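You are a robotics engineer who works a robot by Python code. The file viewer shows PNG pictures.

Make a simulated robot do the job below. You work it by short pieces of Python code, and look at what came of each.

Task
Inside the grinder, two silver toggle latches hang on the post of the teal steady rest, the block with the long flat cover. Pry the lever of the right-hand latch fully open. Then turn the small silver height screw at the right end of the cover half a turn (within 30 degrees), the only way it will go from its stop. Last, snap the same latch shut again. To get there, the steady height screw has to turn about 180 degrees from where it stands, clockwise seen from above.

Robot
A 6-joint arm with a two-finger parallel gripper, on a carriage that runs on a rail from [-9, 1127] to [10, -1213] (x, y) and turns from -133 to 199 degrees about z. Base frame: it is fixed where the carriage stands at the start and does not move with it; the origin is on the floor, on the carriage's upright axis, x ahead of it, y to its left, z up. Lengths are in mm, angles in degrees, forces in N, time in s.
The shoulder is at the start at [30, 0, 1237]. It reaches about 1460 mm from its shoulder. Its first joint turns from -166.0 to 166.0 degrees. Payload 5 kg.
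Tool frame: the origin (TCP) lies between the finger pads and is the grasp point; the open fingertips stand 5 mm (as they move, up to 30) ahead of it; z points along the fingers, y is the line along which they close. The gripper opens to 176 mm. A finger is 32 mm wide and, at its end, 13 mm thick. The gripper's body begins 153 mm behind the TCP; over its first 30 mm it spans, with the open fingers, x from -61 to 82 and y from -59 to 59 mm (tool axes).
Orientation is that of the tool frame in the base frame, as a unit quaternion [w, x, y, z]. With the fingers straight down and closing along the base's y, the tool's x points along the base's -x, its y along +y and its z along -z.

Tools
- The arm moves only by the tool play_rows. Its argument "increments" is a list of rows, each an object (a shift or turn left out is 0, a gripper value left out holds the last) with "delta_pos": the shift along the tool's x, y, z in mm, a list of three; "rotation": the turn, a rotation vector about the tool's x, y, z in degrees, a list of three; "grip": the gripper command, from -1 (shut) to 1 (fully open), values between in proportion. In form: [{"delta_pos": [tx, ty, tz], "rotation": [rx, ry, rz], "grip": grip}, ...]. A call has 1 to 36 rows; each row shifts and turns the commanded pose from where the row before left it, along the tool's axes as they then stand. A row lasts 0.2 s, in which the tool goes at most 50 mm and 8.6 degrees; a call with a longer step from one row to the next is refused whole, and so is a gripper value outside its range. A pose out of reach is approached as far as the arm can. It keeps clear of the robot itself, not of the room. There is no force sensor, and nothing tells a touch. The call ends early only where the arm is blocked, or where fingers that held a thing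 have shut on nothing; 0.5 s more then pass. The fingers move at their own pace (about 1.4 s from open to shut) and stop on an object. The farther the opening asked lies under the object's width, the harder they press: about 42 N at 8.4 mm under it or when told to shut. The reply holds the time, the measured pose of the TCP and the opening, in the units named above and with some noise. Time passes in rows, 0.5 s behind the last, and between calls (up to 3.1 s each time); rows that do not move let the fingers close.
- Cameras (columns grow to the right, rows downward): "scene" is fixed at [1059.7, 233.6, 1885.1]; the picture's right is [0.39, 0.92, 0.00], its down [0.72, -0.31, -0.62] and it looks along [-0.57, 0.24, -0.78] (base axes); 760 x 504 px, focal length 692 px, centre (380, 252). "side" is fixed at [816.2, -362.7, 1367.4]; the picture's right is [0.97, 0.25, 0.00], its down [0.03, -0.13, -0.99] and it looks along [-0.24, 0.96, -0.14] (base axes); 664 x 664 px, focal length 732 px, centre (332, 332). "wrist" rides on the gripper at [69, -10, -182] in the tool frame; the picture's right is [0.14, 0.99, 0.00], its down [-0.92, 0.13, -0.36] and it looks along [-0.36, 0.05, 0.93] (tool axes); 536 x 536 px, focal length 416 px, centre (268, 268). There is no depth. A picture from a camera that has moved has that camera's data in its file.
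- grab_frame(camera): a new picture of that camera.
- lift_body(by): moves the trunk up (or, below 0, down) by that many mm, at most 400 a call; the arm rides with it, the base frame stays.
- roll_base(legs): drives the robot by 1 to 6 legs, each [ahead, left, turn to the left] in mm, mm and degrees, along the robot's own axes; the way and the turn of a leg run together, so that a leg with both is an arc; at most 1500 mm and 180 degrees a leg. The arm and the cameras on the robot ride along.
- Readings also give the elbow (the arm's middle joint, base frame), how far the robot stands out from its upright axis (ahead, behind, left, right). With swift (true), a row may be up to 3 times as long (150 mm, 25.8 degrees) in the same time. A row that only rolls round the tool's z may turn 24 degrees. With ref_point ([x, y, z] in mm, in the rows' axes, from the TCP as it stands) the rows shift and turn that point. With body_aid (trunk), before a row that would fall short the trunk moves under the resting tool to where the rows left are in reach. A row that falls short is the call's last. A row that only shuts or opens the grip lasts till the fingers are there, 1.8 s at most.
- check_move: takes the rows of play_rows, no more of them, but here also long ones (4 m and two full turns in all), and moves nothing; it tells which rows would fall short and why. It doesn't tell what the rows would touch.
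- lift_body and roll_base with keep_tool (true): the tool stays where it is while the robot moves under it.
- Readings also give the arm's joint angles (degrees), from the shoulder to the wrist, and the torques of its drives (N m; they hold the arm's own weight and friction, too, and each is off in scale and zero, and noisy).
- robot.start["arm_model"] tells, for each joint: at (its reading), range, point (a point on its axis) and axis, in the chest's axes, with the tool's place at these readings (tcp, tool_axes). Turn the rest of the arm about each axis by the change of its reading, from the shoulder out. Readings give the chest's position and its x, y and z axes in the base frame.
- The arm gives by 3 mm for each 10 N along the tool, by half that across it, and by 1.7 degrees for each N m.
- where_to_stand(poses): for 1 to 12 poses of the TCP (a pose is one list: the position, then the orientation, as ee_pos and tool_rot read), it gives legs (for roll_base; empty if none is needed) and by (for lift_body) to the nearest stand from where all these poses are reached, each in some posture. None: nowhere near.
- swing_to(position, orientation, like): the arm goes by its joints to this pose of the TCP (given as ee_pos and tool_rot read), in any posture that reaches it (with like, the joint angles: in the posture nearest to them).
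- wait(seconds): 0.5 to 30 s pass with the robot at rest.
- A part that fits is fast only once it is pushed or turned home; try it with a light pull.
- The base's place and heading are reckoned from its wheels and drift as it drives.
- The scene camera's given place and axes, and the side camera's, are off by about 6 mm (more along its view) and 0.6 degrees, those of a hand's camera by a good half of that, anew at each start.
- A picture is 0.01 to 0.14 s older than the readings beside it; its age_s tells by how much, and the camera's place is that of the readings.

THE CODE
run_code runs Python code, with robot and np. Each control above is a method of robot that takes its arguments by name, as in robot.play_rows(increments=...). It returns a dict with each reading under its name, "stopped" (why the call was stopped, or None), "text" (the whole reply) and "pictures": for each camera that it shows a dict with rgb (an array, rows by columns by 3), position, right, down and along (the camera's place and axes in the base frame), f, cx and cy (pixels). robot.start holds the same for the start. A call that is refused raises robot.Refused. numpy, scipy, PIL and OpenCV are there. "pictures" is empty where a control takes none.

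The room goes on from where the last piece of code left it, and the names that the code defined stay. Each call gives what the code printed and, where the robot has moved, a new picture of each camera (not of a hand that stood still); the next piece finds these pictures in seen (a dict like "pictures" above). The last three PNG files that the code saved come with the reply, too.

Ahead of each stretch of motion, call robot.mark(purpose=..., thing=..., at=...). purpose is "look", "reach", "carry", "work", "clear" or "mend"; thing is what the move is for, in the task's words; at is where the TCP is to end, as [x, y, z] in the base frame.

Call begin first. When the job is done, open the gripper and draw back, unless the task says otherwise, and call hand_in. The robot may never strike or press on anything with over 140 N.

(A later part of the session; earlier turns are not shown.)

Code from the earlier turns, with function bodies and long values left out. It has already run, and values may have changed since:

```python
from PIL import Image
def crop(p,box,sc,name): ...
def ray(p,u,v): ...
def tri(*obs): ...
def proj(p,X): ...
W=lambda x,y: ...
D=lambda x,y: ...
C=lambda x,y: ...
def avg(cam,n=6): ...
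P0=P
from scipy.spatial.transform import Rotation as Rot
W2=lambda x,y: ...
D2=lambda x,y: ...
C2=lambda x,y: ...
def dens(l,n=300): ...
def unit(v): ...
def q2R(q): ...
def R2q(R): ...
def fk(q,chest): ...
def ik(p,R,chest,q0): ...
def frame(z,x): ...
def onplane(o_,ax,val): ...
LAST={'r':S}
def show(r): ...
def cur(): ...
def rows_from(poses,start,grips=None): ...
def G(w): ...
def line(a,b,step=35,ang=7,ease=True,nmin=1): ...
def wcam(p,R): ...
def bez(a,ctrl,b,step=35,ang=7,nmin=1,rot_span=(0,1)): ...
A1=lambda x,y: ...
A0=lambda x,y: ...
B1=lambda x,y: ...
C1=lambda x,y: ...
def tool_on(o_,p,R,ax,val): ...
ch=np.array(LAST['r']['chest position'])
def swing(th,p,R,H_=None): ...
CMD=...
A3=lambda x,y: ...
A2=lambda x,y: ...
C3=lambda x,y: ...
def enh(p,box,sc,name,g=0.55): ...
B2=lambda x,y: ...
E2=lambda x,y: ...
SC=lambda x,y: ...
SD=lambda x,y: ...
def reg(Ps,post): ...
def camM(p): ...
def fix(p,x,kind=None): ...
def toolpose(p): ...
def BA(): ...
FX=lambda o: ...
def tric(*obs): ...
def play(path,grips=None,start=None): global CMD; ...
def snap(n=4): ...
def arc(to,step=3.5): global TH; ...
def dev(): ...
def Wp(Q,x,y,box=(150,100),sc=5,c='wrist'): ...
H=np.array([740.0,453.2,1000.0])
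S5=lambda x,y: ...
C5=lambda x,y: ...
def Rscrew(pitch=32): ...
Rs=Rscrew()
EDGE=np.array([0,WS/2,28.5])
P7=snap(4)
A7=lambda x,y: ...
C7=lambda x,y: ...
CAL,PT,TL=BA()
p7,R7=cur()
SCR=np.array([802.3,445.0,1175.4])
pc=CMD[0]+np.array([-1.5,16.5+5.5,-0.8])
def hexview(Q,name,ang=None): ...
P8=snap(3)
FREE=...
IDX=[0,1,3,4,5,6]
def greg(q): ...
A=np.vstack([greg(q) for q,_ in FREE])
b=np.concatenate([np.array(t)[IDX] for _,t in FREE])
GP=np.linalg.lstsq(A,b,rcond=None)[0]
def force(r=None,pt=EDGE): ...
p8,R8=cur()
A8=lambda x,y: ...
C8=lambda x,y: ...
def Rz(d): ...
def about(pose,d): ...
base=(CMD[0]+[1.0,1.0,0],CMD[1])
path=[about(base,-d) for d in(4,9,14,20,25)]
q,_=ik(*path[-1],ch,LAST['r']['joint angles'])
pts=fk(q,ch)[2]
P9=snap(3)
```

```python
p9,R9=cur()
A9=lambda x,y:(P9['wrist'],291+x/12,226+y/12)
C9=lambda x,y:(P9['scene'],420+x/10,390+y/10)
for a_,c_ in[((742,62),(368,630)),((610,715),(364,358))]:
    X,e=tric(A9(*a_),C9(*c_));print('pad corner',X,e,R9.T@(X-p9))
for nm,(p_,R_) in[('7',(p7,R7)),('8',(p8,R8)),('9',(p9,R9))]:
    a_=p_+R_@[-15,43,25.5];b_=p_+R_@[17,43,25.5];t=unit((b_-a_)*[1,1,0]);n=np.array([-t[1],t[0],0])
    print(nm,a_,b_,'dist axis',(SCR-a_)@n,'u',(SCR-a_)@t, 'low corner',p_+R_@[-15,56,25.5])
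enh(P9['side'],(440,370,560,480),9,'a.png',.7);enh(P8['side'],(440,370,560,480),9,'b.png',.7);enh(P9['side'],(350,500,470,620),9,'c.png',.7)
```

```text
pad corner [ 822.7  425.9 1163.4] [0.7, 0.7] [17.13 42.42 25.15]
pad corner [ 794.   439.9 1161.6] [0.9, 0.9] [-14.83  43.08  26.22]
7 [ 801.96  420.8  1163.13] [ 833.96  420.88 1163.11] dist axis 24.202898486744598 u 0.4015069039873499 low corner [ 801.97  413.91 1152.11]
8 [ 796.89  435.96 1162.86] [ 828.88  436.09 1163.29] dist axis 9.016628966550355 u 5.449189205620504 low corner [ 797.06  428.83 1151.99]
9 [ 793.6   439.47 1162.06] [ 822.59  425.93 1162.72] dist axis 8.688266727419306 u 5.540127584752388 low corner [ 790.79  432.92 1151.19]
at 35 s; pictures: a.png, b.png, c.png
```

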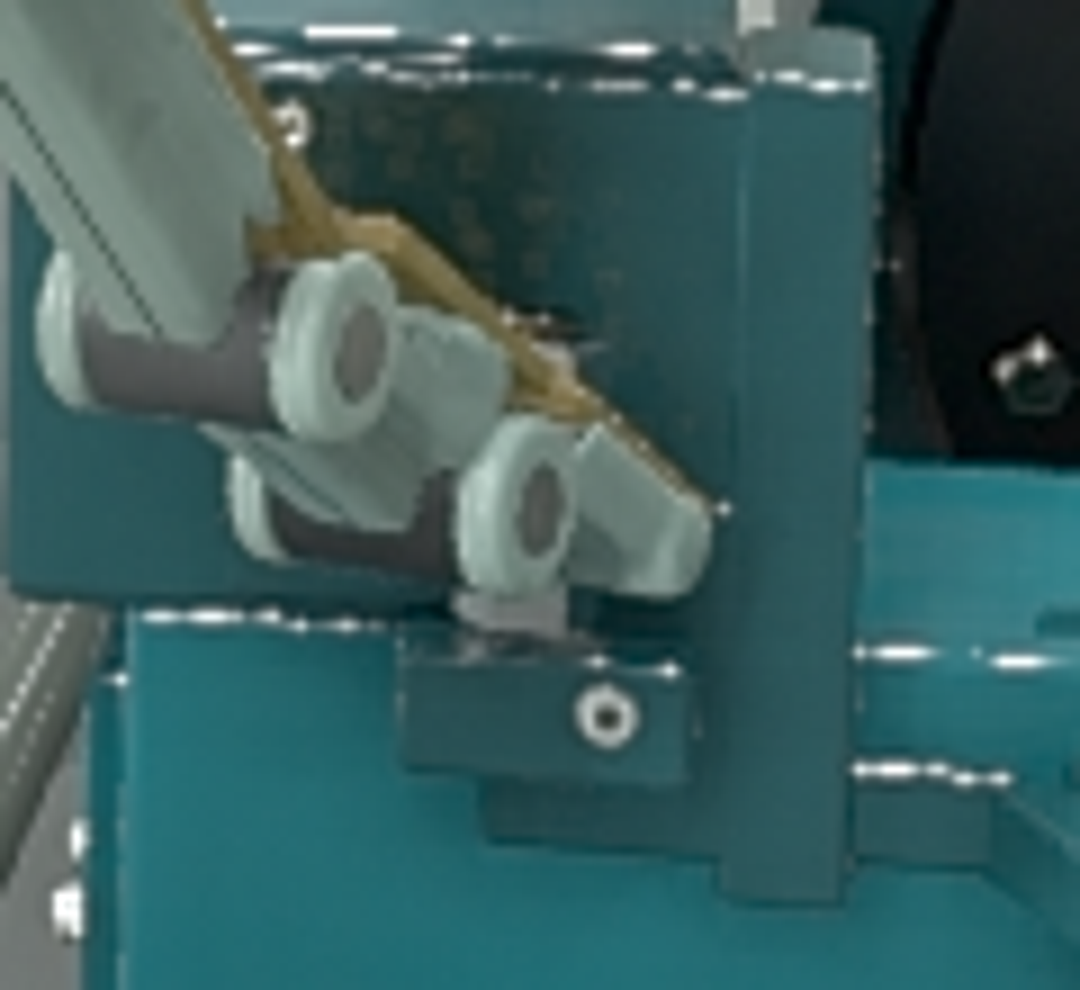

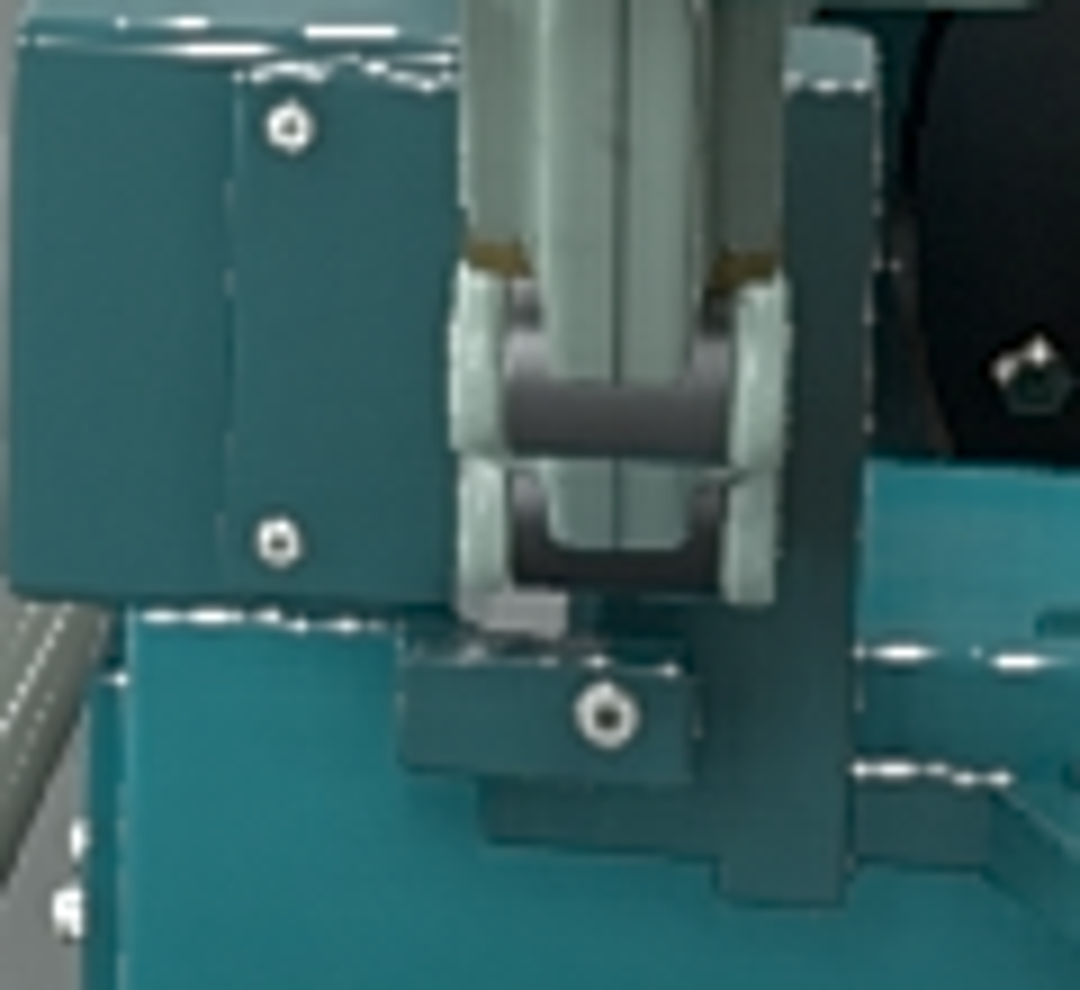

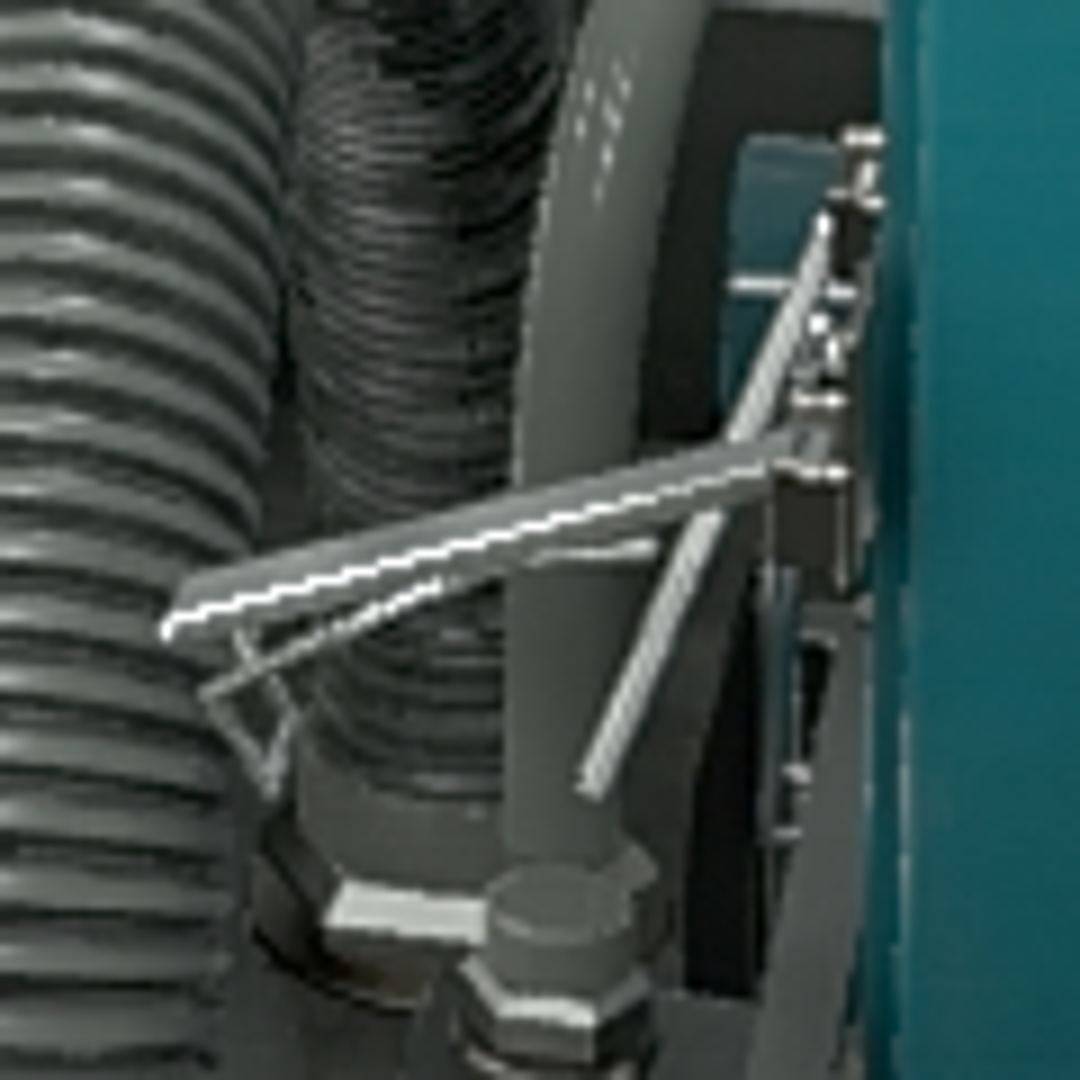

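```python
n_=Rz(-25)@[0,1,0];t_=Rz(-25)@[-1,0,0];b0=CMD[0].copy();Rb=CMD[1]
path=[(b0+n_*a_+t_*b_+[0,0,.28*a_],Rb) for a_,b_ in[(4,0),(7,.5),(7,2.5),(7,4.5),(7,6.5)]]
robot.mark(purpose='work',thing='steady height screw',at=list(path[-1][0]))
play(path);F,e=force();print(F,e,'N',F@n_,'T',F@t_)
def padinfo():
    p_,R_=cur();a_=p_+R_@[-15,43,25.5];b_=p_+R_@[17,43,25.5];t=unit((b_-a_)*[1,1,0]);n=np.array([-t[1],t[0],0])
    F,_=force();print('pad',a_,b_,'dist %.2f u %.2f N %.1f T %.1f Fz %.1f'%((SCR-a_)@n,(SCR-a_)@t,F@n,-F@t,F[2]))
padinfo()
P10=snap(3);print(hexview(P10,'a.png',0));enh(P10['scene'],(420,390,500,480),10,'b.png',.75)
```

```text
{'stopped': None, 'time_s': 36.4, 'ee_pos': [804.7, 438.1, 1214.3], 'tool_rot': [-0.453, 0.865, -0.186, 0.11], 'grip_width': 87.1, 'joint angles': [24.0, 34.0, 0.0, 108.7, 68.6, 62.2, 131.7], 'joint torques': [-20.28, -53.65, -1.31, -9.35, 3.22, 9.25, 0.22], 'elbow': [390.6, 324.9, 1753.3]}
  dev [ -0.95 -11.24  -0.  ] tool [ 3.89  5.62 -8.98] rot [-2.74 -0.1   0.04]
[ 1.64 27.54  1.02] [-0.3  -0.13 -0.3  -0.07 -0.06  0.06] N 25.652609706590418 T 10.152774499757795
pad [ 790.7   440.98 1164.1 ] [ 819.71  427.5  1164.8 ] dist 8.54 u 8.83 N 25.7 T 10.1 Fz 1.0
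(296, 223)
at 36 s; pictures: scene, wrist, side, a.png, b.png
```

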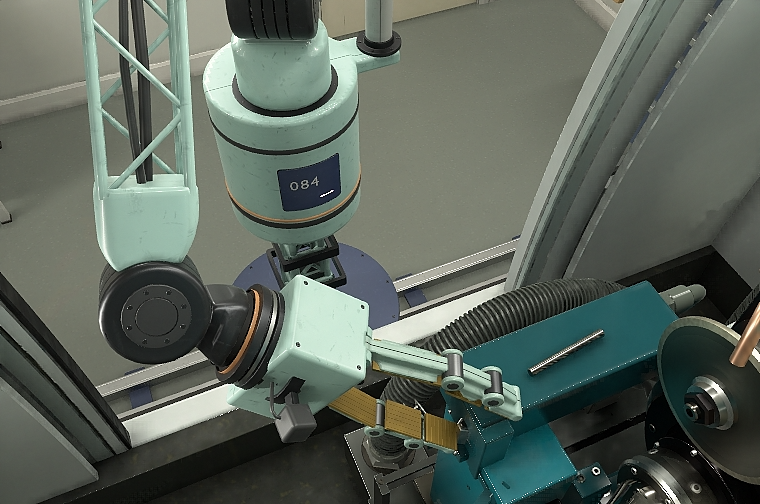

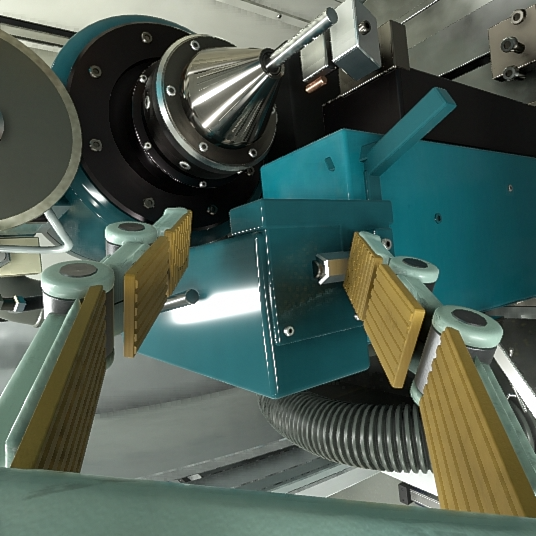

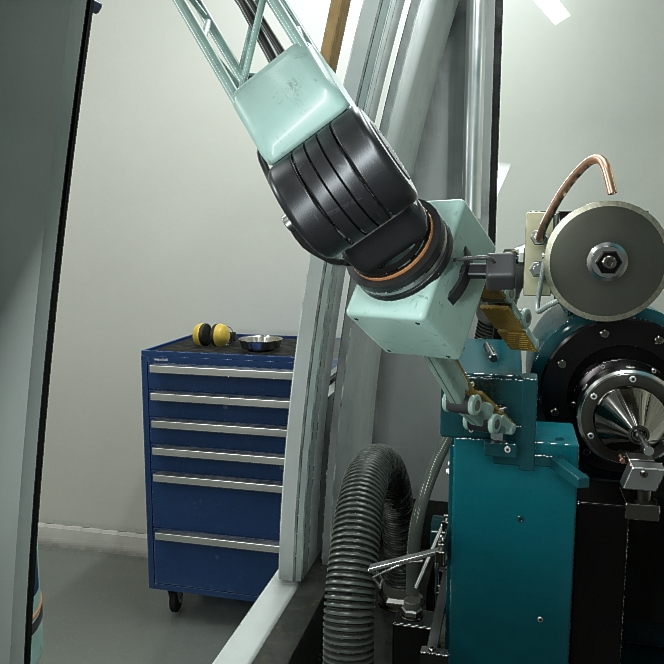

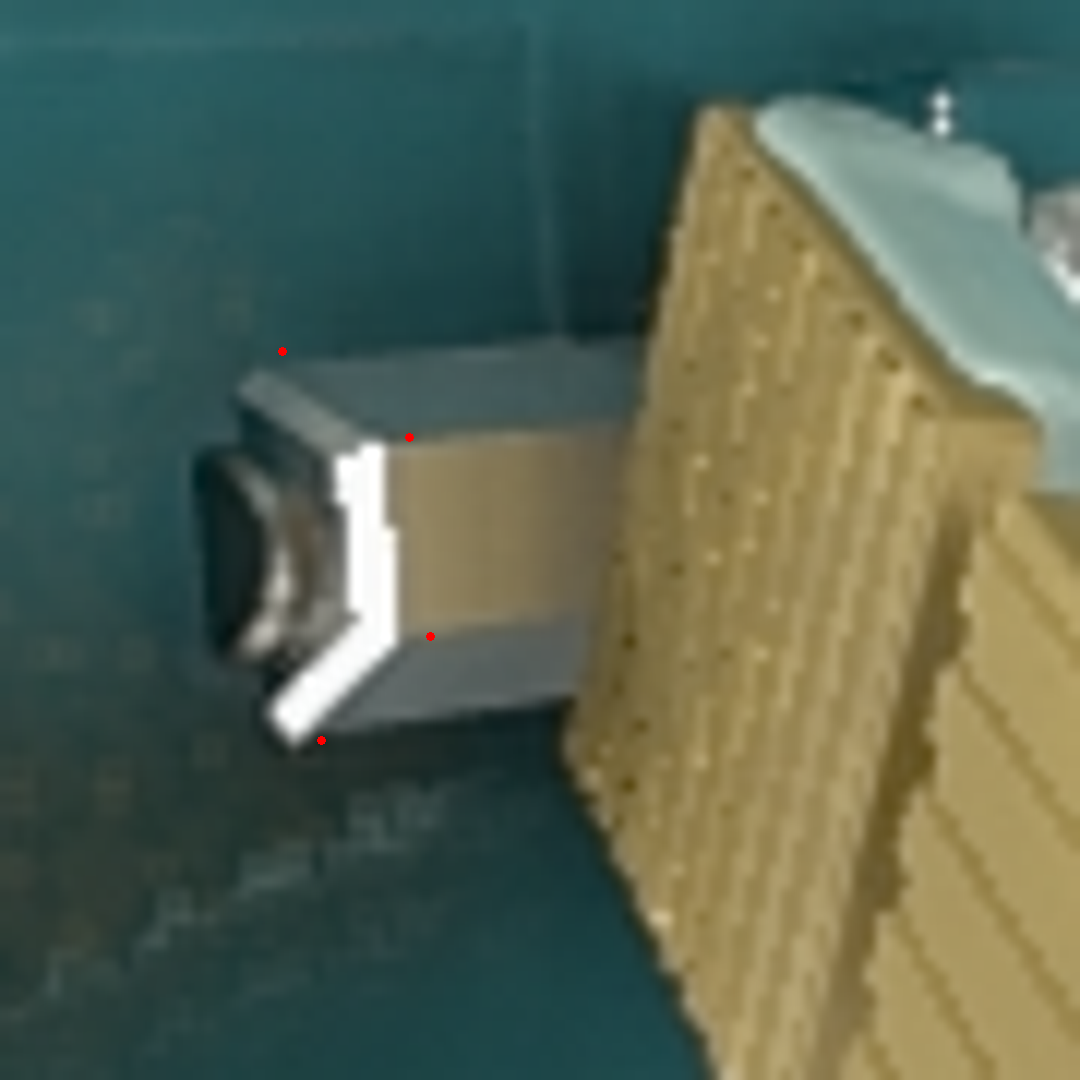

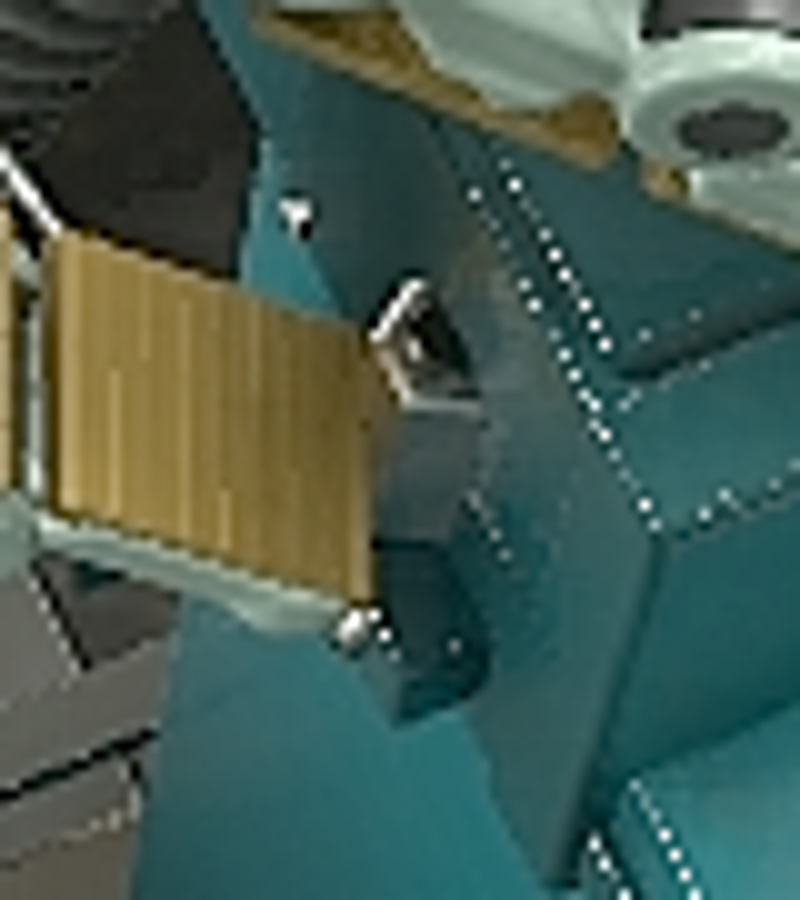

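```python
P11=snap(4)
print(toolpose(P10['wrist'])[0],toolpose(P11['wrist'])[0])
from PIL import ImageDraw
def tile(Qs,box,sc,name,cam='scene',zs=None):
    ims=[]
    for i,Q in enumerate(Qs):
        im=Image.fromarray((255*(np.asarray(Q[cam]['rgb'],float)/255)**.75).astype(np.uint8)).crop(box);im=im.resize((im.width*sc,im.height*sc),Image.BICUBIC)
        if zs:
            d=ImageDraw.Draw(im);c=fix(Q[cam],CAL)
            d.line([tuple((proj(c,[SCR[0]+9*np.cos(t),SCR[1]+9*np.sin(t),zs[i]])-box[:2])*sc) for t in np.radians([0,-60,-120,-180])],fill='red')
            d.line([tuple((proj(c,[SCR[0]+9*np.cos(t),SCR[1]+9*np.sin(t),zs[i]])-box[:2])*sc) for t in np.radians(np.arange(0,-181,-10))],fill='blue')
            d.line([tuple((proj(c,[SCR[0]+9*np.cos(t),SCR[1]+9*np.sin(t),SCR[2]])-box[:2])*sc) for t in np.radians([0,-60,-120,-180])],fill='red')
        ims.append(im)
    o=Image.new('RGB',(sum(i.width for i in ims),ims[0].height));x=0
    for i in ims:o.paste(i,(x,0));x+=i.width
    o.save(name)
tile([P8,P9,P11],(442,412,474,460),15,'a.png',zs=[1162.8,1162.1,1163.4])
def edge_scene(Q,z,rows):
    im=np.asarray(Q['scene']['rgb'],float);yel=im[...,0]-im[...,2];pts=[]
    for v in rows:
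        l=yel[v,440:475];hi=np.median(l[:6]);k=0
        while k<30 and l[k+1]>hi*.55:k+=1
        u=440+k+(l[k]-hi*.55)/(l[k]-l[k+1]);pts.append(onplane(FX((Q['scene'],u+.5,v+.5)),2,z))
    pts=np.array(pts);c=pts.mean(0);t=np.linalg.svd(pts-c)[2][0];t*=np.sign(t[0]);n=np.array([-t[1],t[0],0])
    return np.degrees(np.arctan2(t[1],t[0])),(SCR-c)@n
print(edge_scene(P8,1163,range(433,452)),edge_scene(P9,1162.4,range(429,451)),edge_scene(P11,1163.6,range(426,448)))
print(hexview(P11,'b.png',0))
```

```text
[ 805.01  436.82 1214.97] [ 805.01  436.82 1214.97]
(np.float64(0.25612044239284537), np.float64(9.94372224906118)) (np.float64(-40.671831030892626), np.float64(5.378551419278219)) (np.float64(-41.98146451335948), np.float64(5.614381788835437))
(296, 223)
at 36 s; pictures: a.png, b.png
```

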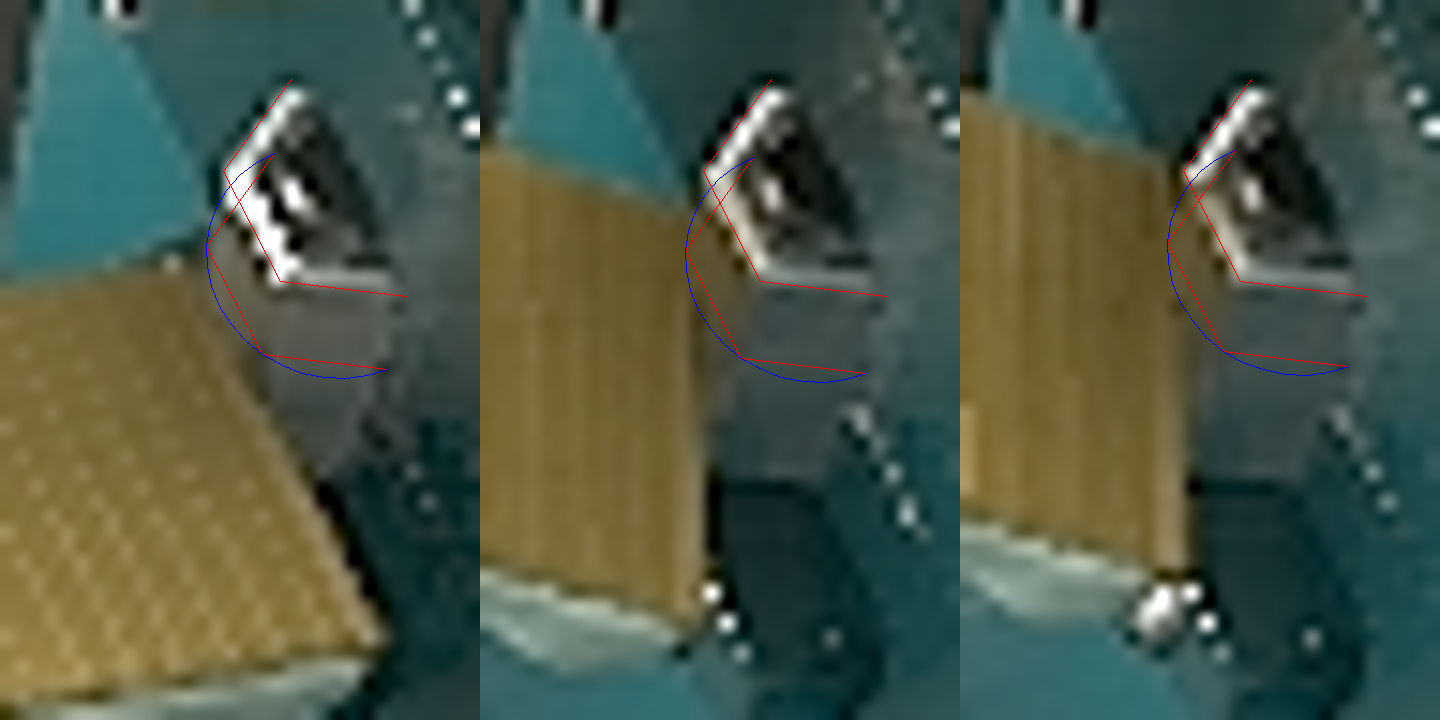

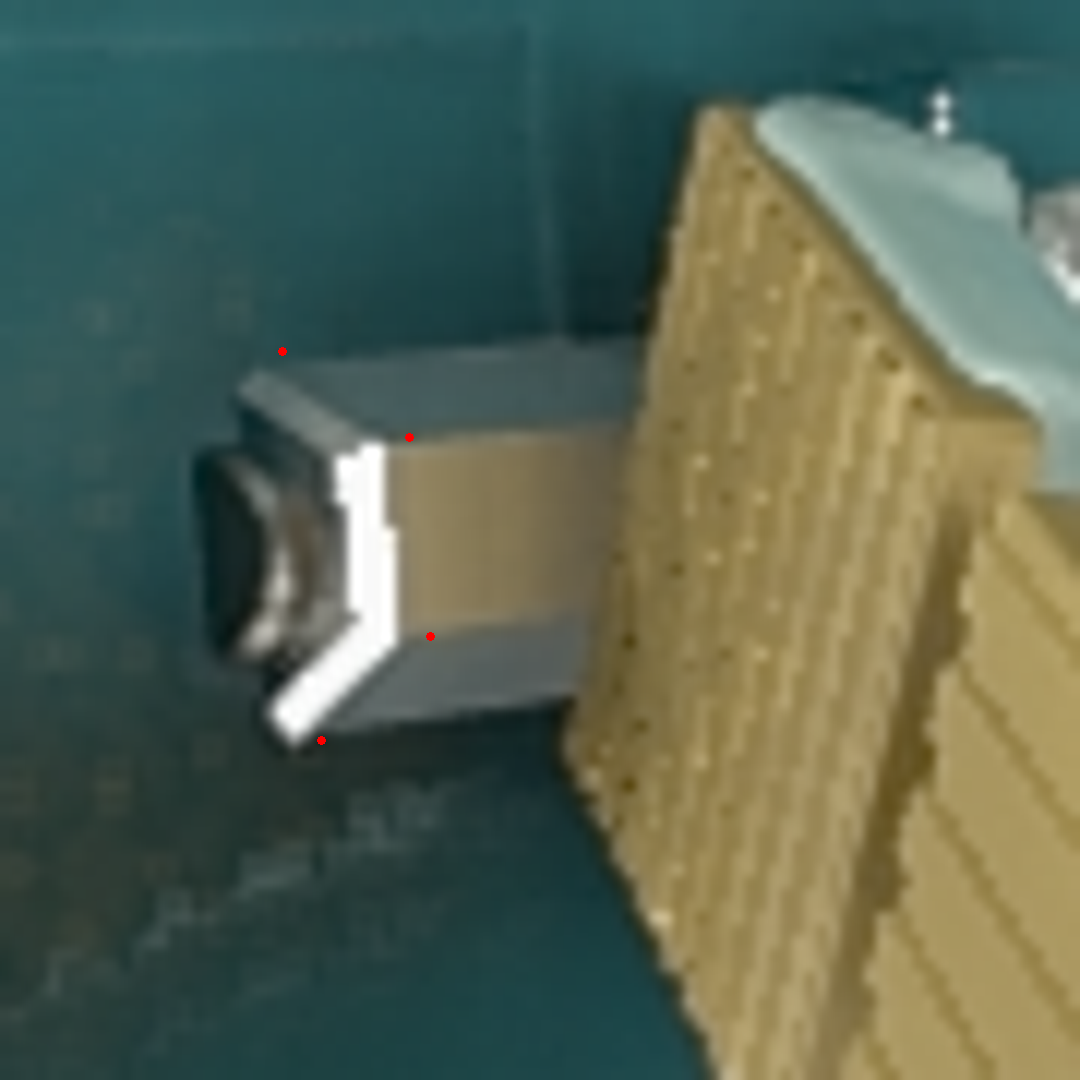

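```python
b0=CMD[0].copy();Rb=CMD[1]
path=[(b0+n_*a_+t_*b_+[0,0,.15*a_],Rb) for a_,b_ in[(4,1),(8,2.5),(12,4),(12.5,6),(12.5,8)]]
robot.mark(purpose='work',thing='steady height screw',at=list(path[-1][0]))
play(path);padinfo()
P12=snap(3);print(hexview(P12,'a.png',0));tile([P11,P12],(437,407,479,465),15,'b.png',zs=[1163.4]*2)
```

```text
{'stopped': None, 'time_s': 37.6, 'ee_pos': [803.3, 442.8, 1215.9], 'tool_rot': [-0.436, 0.873, -0.187, 0.118], 'grip_width': 89.9, 'joint angles': [23.1, 32.6, 0.0, 109.8, 68.5, 59.5, 131.8], 'joint torques': [-37.36, -54.02, -1.0, -5.47, 5.25, 17.22, 0.61], 'elbow': [382.9, 330.2, 1761.8]}
  dev [ -0.38 -21.25  -0.28] tool [  8.64  10.53 -16.32] rot [-5.   -0.36 -0.52]
pad [ 789.56  443.83 1165.56] [ 818.44  430.11 1166.93] dist 6.52 u 11.00 N 46.8 T 20.9 Fz 6.2
(302, 220)
at 38 s; pictures: scene, wrist, side, a.png, b.png
```

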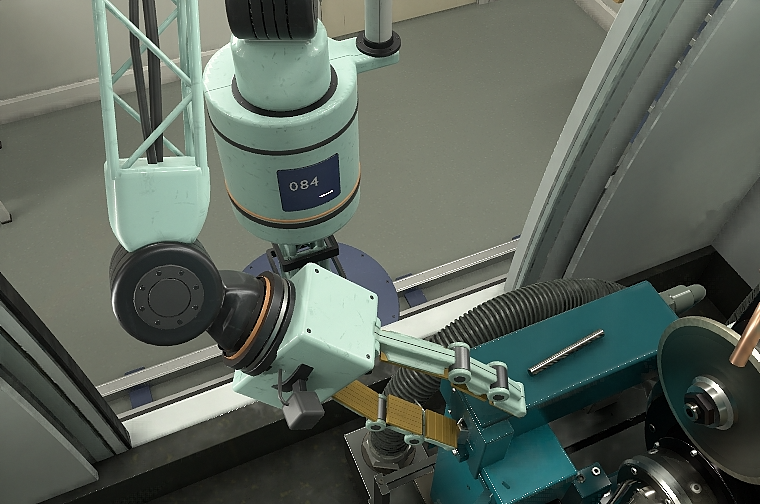

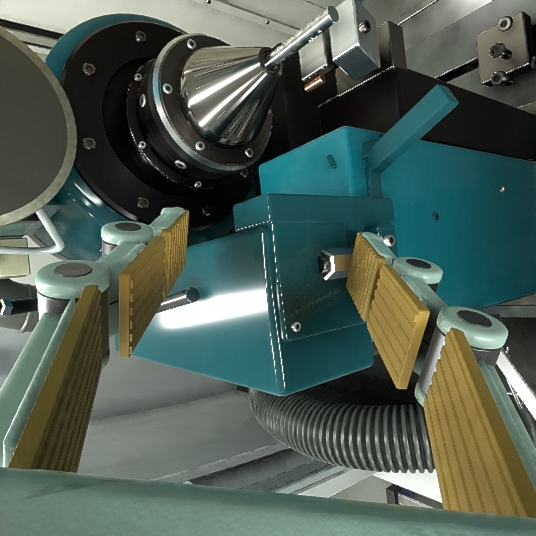

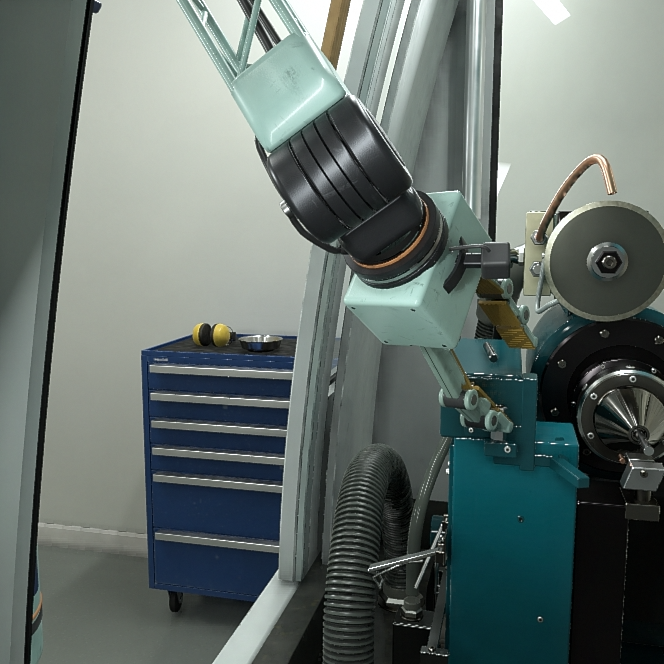

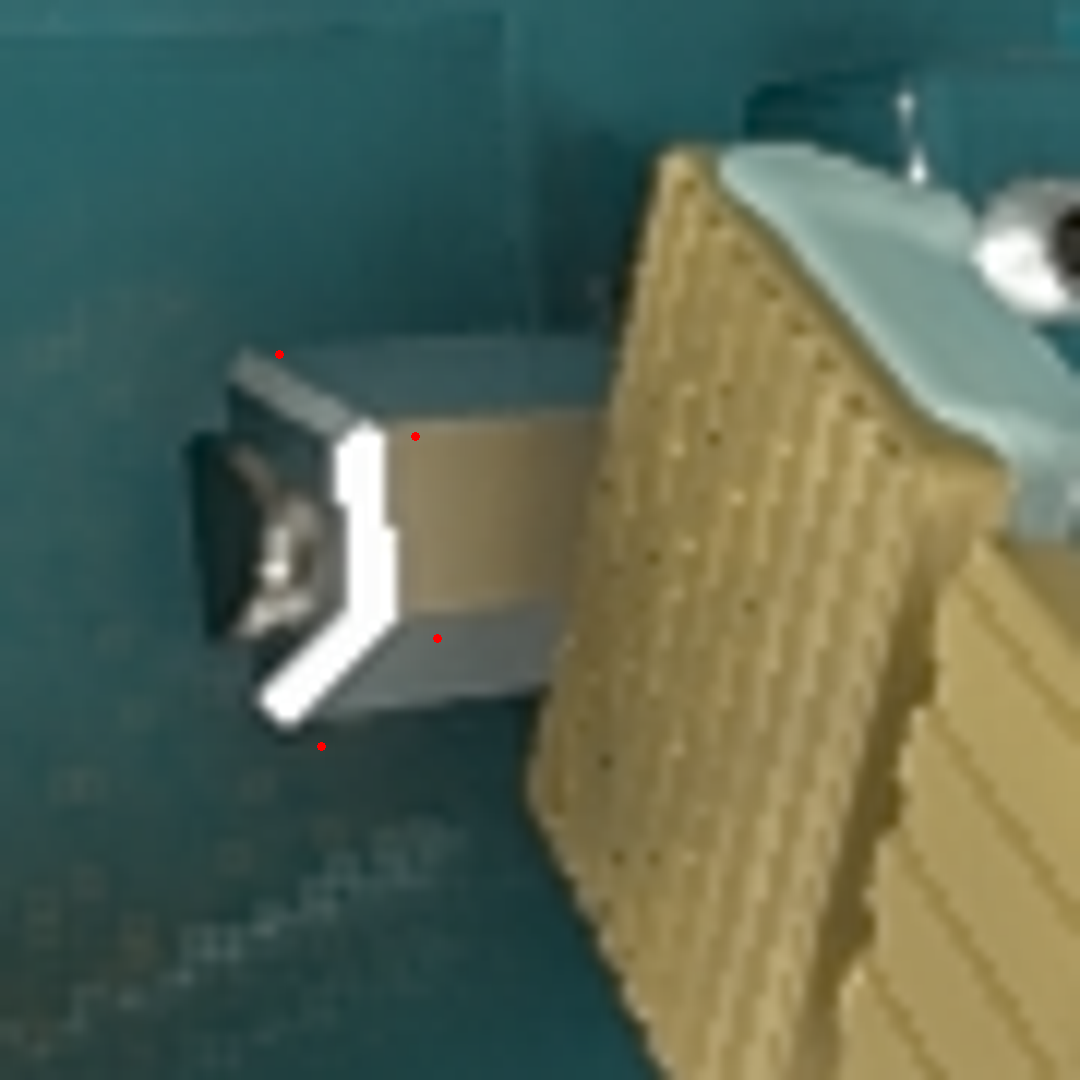

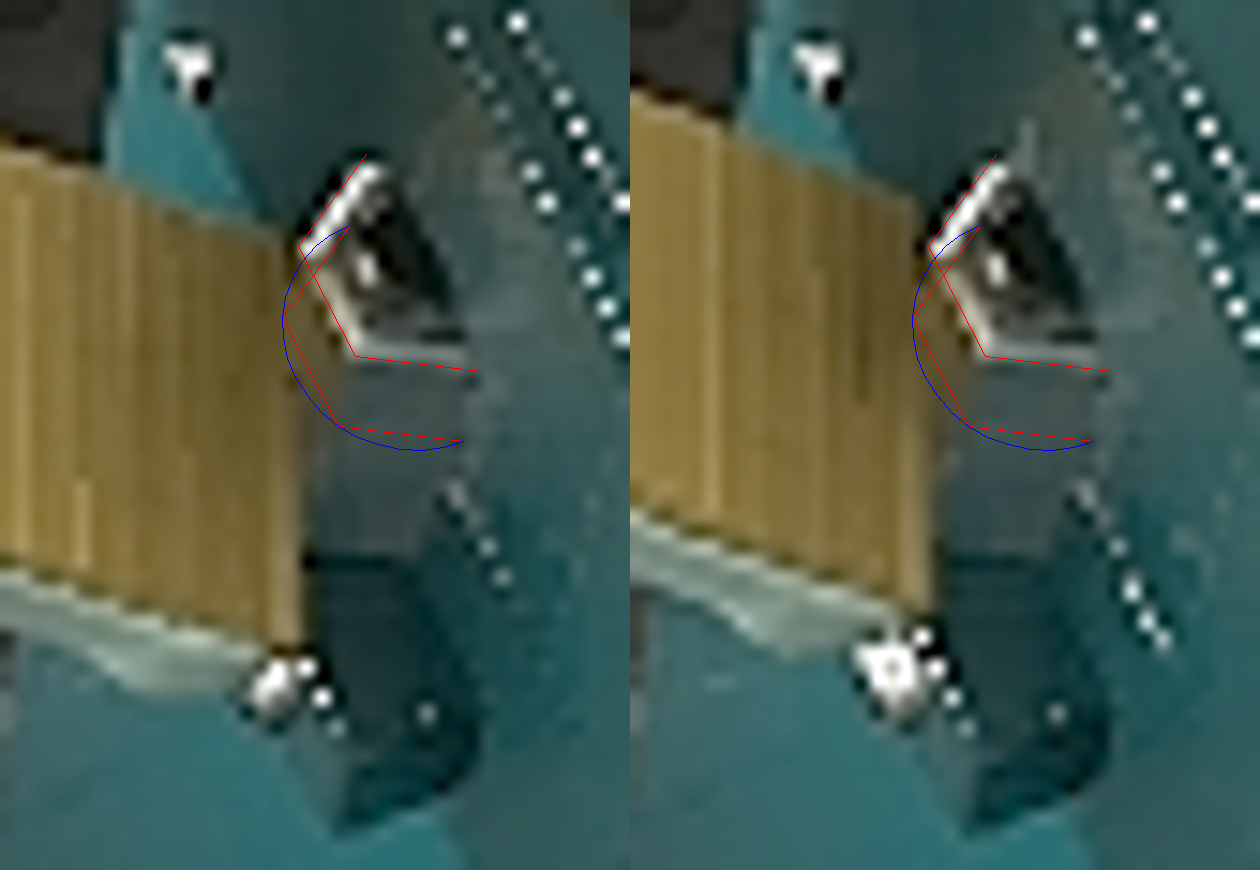

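```python
LD=[(0,[30.5,69.4,0,91.8,57.5,94.4,36.5],[1.83,-68.96,-1.53,-7.79,1.22,3.23,-1.0]),
(10,[30.6,69.2,0,91.9,56.7,94.9,44.8],[2.63,-68.49,-1.94,-5.31,-0.83,4.18,-0.52]),
(24,[30.6,69.1,0,92.0,55.7,96.2,59.0],[1.94,-69.38,-1.54,-4.92,-0.83,4.37,-0.52]),
(38,[30.6,68.8,0,92.3,55.1,97.4,72.7],[2.14,-68.65,-1.0,-3.93,-1.63,4.0,-0.48]),
(50,[30.6,68.6,0,92.4,54.8,98.7,84.9],[2.35,-69.2,-1.31,-4.11,-1.15,4.36,-0.43]),
(60,[30.6,68.5,0,92.5,54.8,99.8,94.9],[2.26,-68.57,-1.38,-2.94,-1.9,5.45,-0.48]),
(70,[30.7,68.3,0,92.7,54.8,99.8,102.3],[0.21,-82.4,-1.18,-1.64,1.18,14.22,0.73]),
(61,[30.6,68.6,0,92.3,54.8,100.1,95.9],[-0.58,-70.82,-1.4,-7.3,2.4,3.81,-0.28])]
for th,q,t in LD:
    tcp,R,pts=fk(q,ch);X=tcp+R@[0,0,22];dt=np.array(t)[IDX]-greg(q)@GP
    J=np.array([np.r_[np.cross(pts[j][1],(X-pts[j][0])/1000),pts[j][1]@R[:,2]] for j in IDX]);w=1/np.array([1,1.2,.7,.2,.2,.06])
    F=np.linalg.lstsq(J*w[:,None],dt*w,rcond=None)[0]
    print(th,'F tool',R.T@F[:3],'Mz',round(F[3],2),'hinge torque',round(np.cross((X-H)/1000,F[:3])[1]+F[3],2))
def stack(Qs,cam,box,sc,name):
    tile(Qs,box,sc,name,cam=cam)
stack([P0,P12],'side',(475,395,530,465),12,'a.png')
d=np.abs(P12['scene']['rgb']-P11['scene']['rgb']).mean(2)[415:435,455:472];print(np.round(d).astype(int))
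enh(P12['wrist'],(200,0,536,400),3.5,'b.png',.7)
enh(P0['scene'],(600,260,760,420),7,'c.png',.7)
```

```text
0 F tool [ 0.12  0.81 -0.15] Mz -0.73 hinge torque -0.77
10 F tool [-1.77 -5.1  -0.89] Mz -0.25 hinge torque -0.02
24 F tool [-2.59 -5.    0.06] Mz -0.25 hinge torque -0.02
38 F tool [-6.13 -4.    0.35] Mz -0.21 hinge torque -0.04
50 F tool [-5.49 -3.47  0.24] Mz -0.16 hinge torque -0.02
60 F tool [-8.52 -5.17  1.17] Mz -0.21 hinge torque 0.01
70 F tool [ -5.26 -30.04   3.51] Mz 1.01 hinge torque 2.44
61 F tool [ 4.27 -1.77  2.57] Mz -0.01 hinge torque 0.09
[[ 0  0  2  1  6  6 10  6 41  7 10  2  6  6  5 11  9]
 [ 0  1  2  2  6 10 11  4 39  3  3  6  9  6  7  7 14]
 [ 2  2  3  1  7 12  7 47 41 13  6  7  5  5  5  4  9]
 [ 1  1  2  2 10  7  8  7 42 12  6  5  5  8  4  4  4]
 [ 8  3  2  0  0  0  5  2  6 11  7  6  6  4  5  3  3]
 [23  5  5  0 10 10  2  1  1  6  8  7  8  7  7  4  7]
 [26  7  3 49  9  2  1  0  1  1 10  7  7  3  5  8  5]
 [11  7  0  4  2  1  0  1  2  1  5  7  6  6  4  5  5]
 [ 3  9  9 11  1  1  0  1  2  2  0  9  4  5  4  6  5]
 [ 2  3  1  3  3  1 18  0  2  2  2  5  5  5  2  5  4]
 [ 2  4  4  1 12  4  7  2  1  1  2  2  6  4  5  3  3]
 [ 1  1  1  3  8  9  1  1  1  2  3  1  3  6  2  2  1]
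 [ 1  1  2  2  1  3  6  6  2  1  2  1  0  3  2  5  4]
 [ 4  6  1  1  1  5 12 11  5  4  3  2  3  5  2  2  4]
 [ 1 10  2  1  1  3  3  1  5  4  1  0  1  2  2  2  3]
 [ 6  8  3  1  1 14  1  1  1  1  1  3  4  7  2  2  3]
 [ 7  2  1  1  3  2  3  3  2  1  3  1  2  4  2  2  2]
 [ 6 22  2  2  1  1  4  2  3  3  2  2  3  1  2  1  3]
 [ 1  6  2  1  1  3  3  4  3  2  3  2  2  2  1  1  2]
 [ 6  4  3  3  1  1  3  2  2  4  1  2  2  1  2  2  2]]
at 38 s; pictures: a.png, b.png, c.png
```

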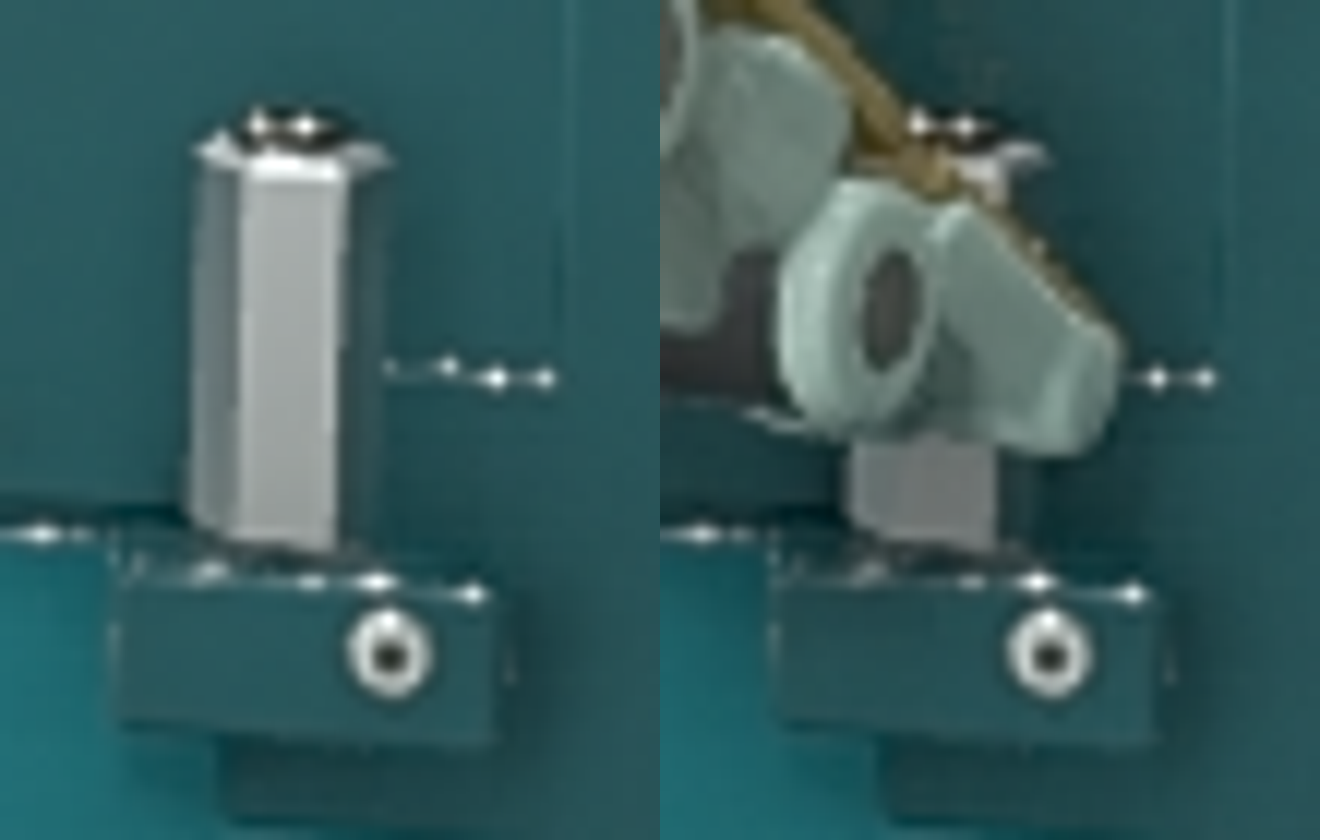

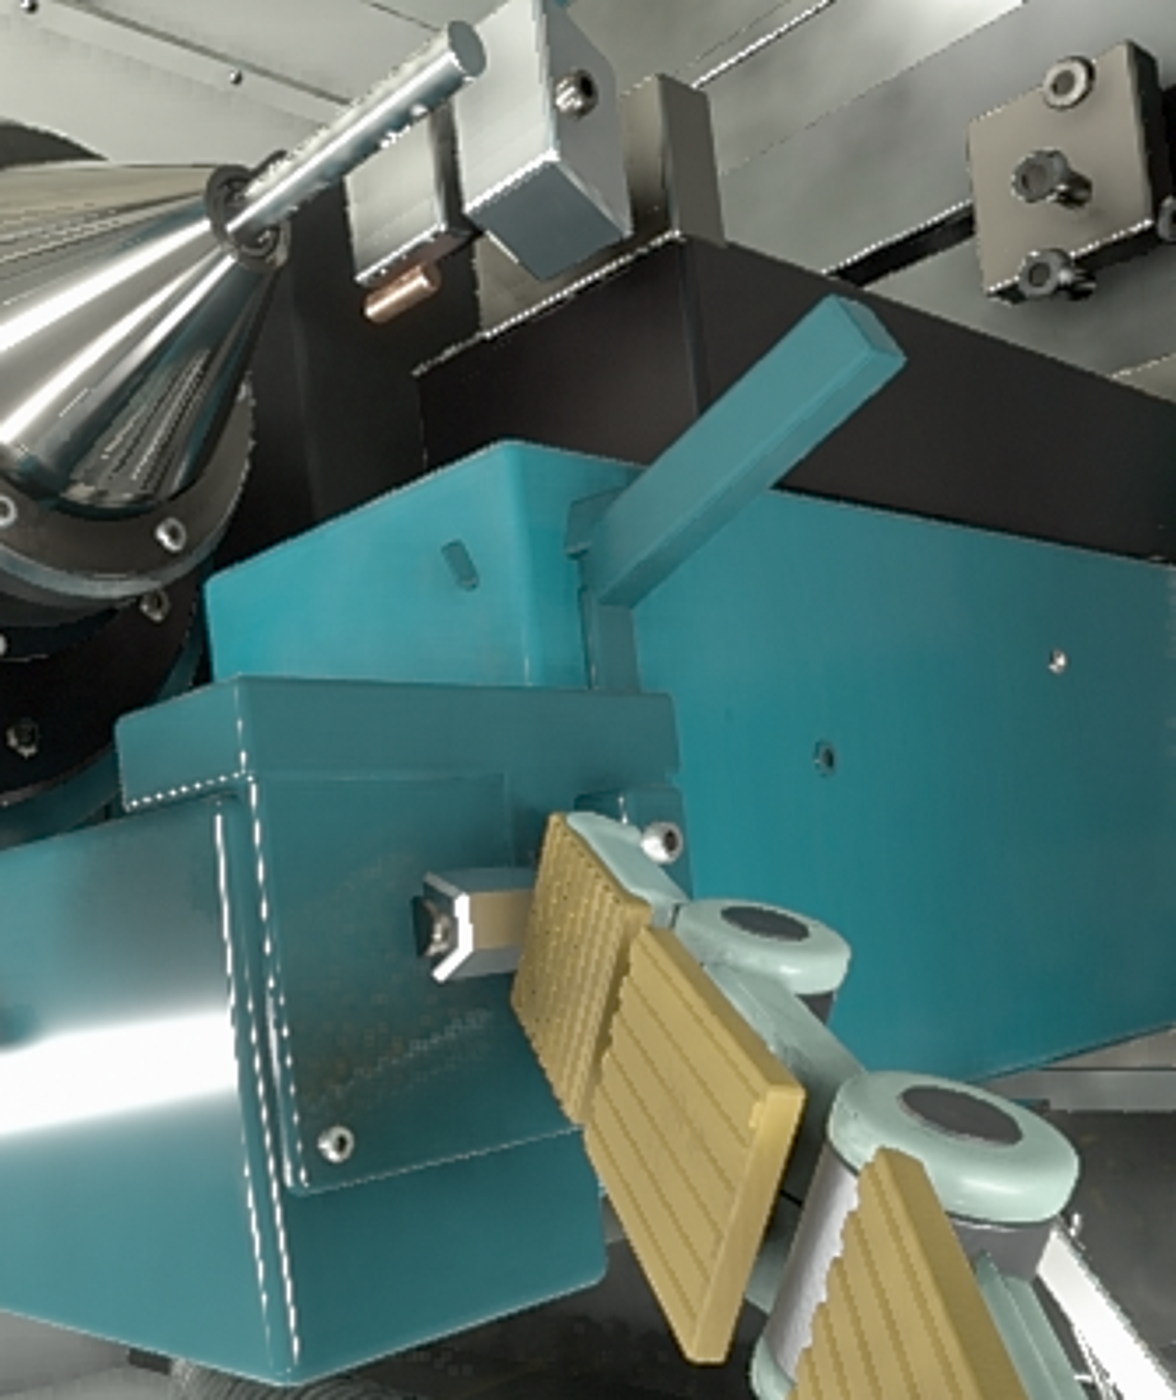

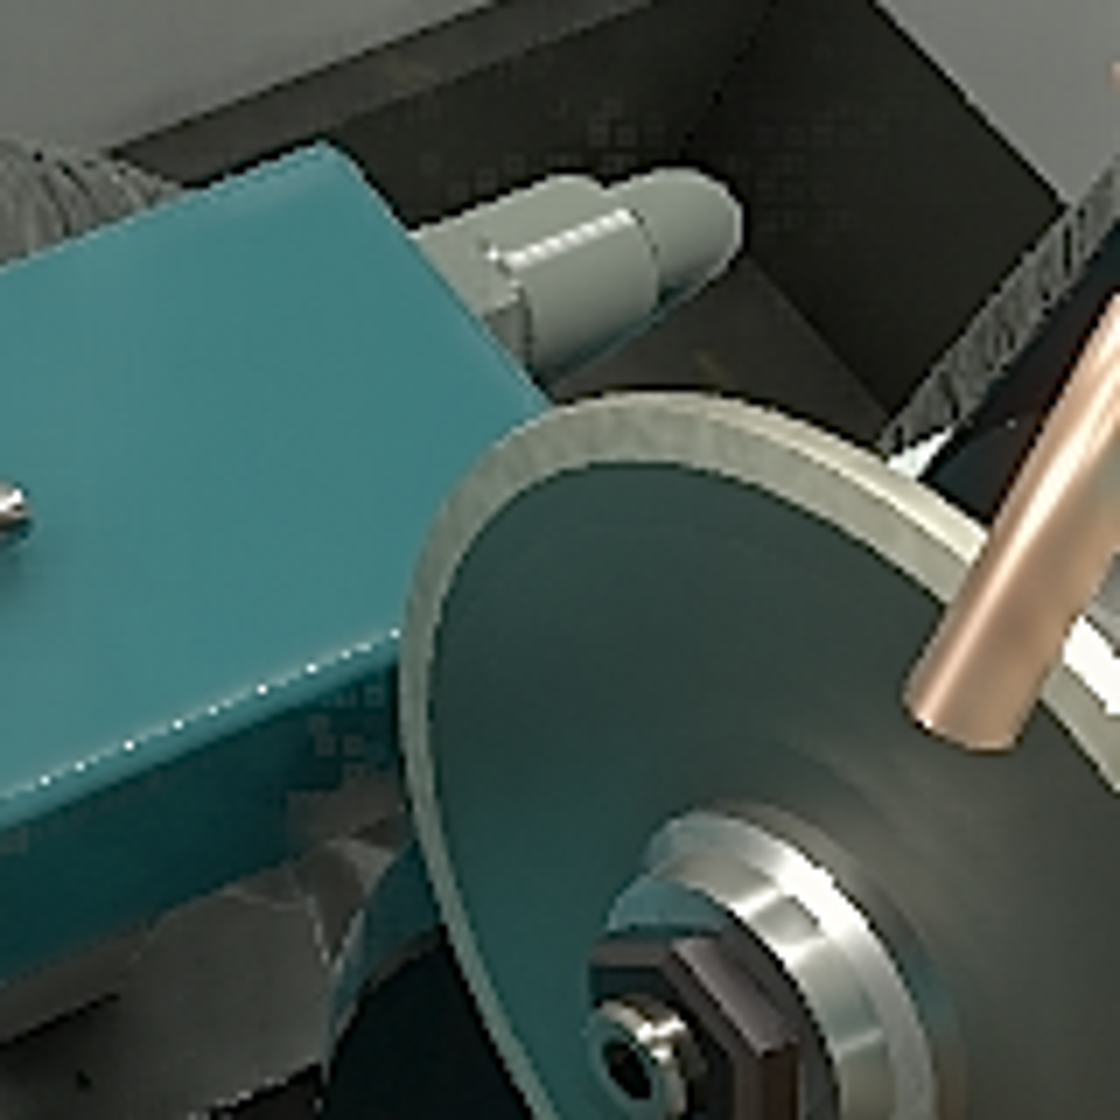

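```python
OFF=np.array([0.5,1.6,0.0]);CORN=np.array([-15,43,25.5])
def pf(yaw,u,dist,z,pitch=32):
    R=Rz(yaw)@Rscrew(pitch);a_=SCR-dist*(Rz(yaw)@[0,1,0])-u*(Rz(yaw)@[1,0,0]);a_[2]=z
    return a_-R@CORN-OFF,R
a_=CMD[0]+OFF+CMD[1]@CORN;print((SCR-a_)@n_,(SCR-a_)@-t_,a_[2])
path=[pf(-25,15,-7,1165),pf(-25,11,3,1164.5),pf(-25,7,11,1166),pf(-25,3,11.5,1171),pf(-25,2.5,8.5,1172),pf(-25,3,4.5,1172.5),pf(-25,5,4,1172.6),pf(-25,7.5,4,1172.6),pf(-25,10,4,1172.6)]
robot.mark(purpose='mend',thing='steady height screw',at=list(path[-1][0]))
play(path);padinfo()
P13=snap(3);print(hexview(P13,'a.png',0));tile([P11,P13],(437,407,479,465),15,'b.png',zs=[1163.4,1172])
```

```text
-18.352297669543127 22.023035325266925 1166.2007337446214
{'stopped': None, 'time_s': 39.8, 'ee_pos': [806.1, 436.2, 1222.8], 'tool_rot': [-0.466, 0.858, -0.186, 0.109], 'grip_width': 85.9, 'joint angles': [24.6, 34.2, 0.0, 108.3, 69.2, 63.9, 131.7], 'joint torques': [-7.61, -53.06, -1.35, -11.77, 2.33, 4.77, -0.02], 'elbow': [393.2, 319.5, 1749.7]}
  dev [ 0.97 -2.51  0.22] tool [ 1.94  0.8  -1.7 ] rot [-1.07 -0.37  0.1 ]
pad [ 792.33  440.53 1172.64] [ 821.35  427.06 1173.08] dist 8.25 u 7.16 N 11.0 T 4.0 Fz -0.7
(305, 223)
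at 40 s; pictures: scene, wrist, side, a.png, b.png
```

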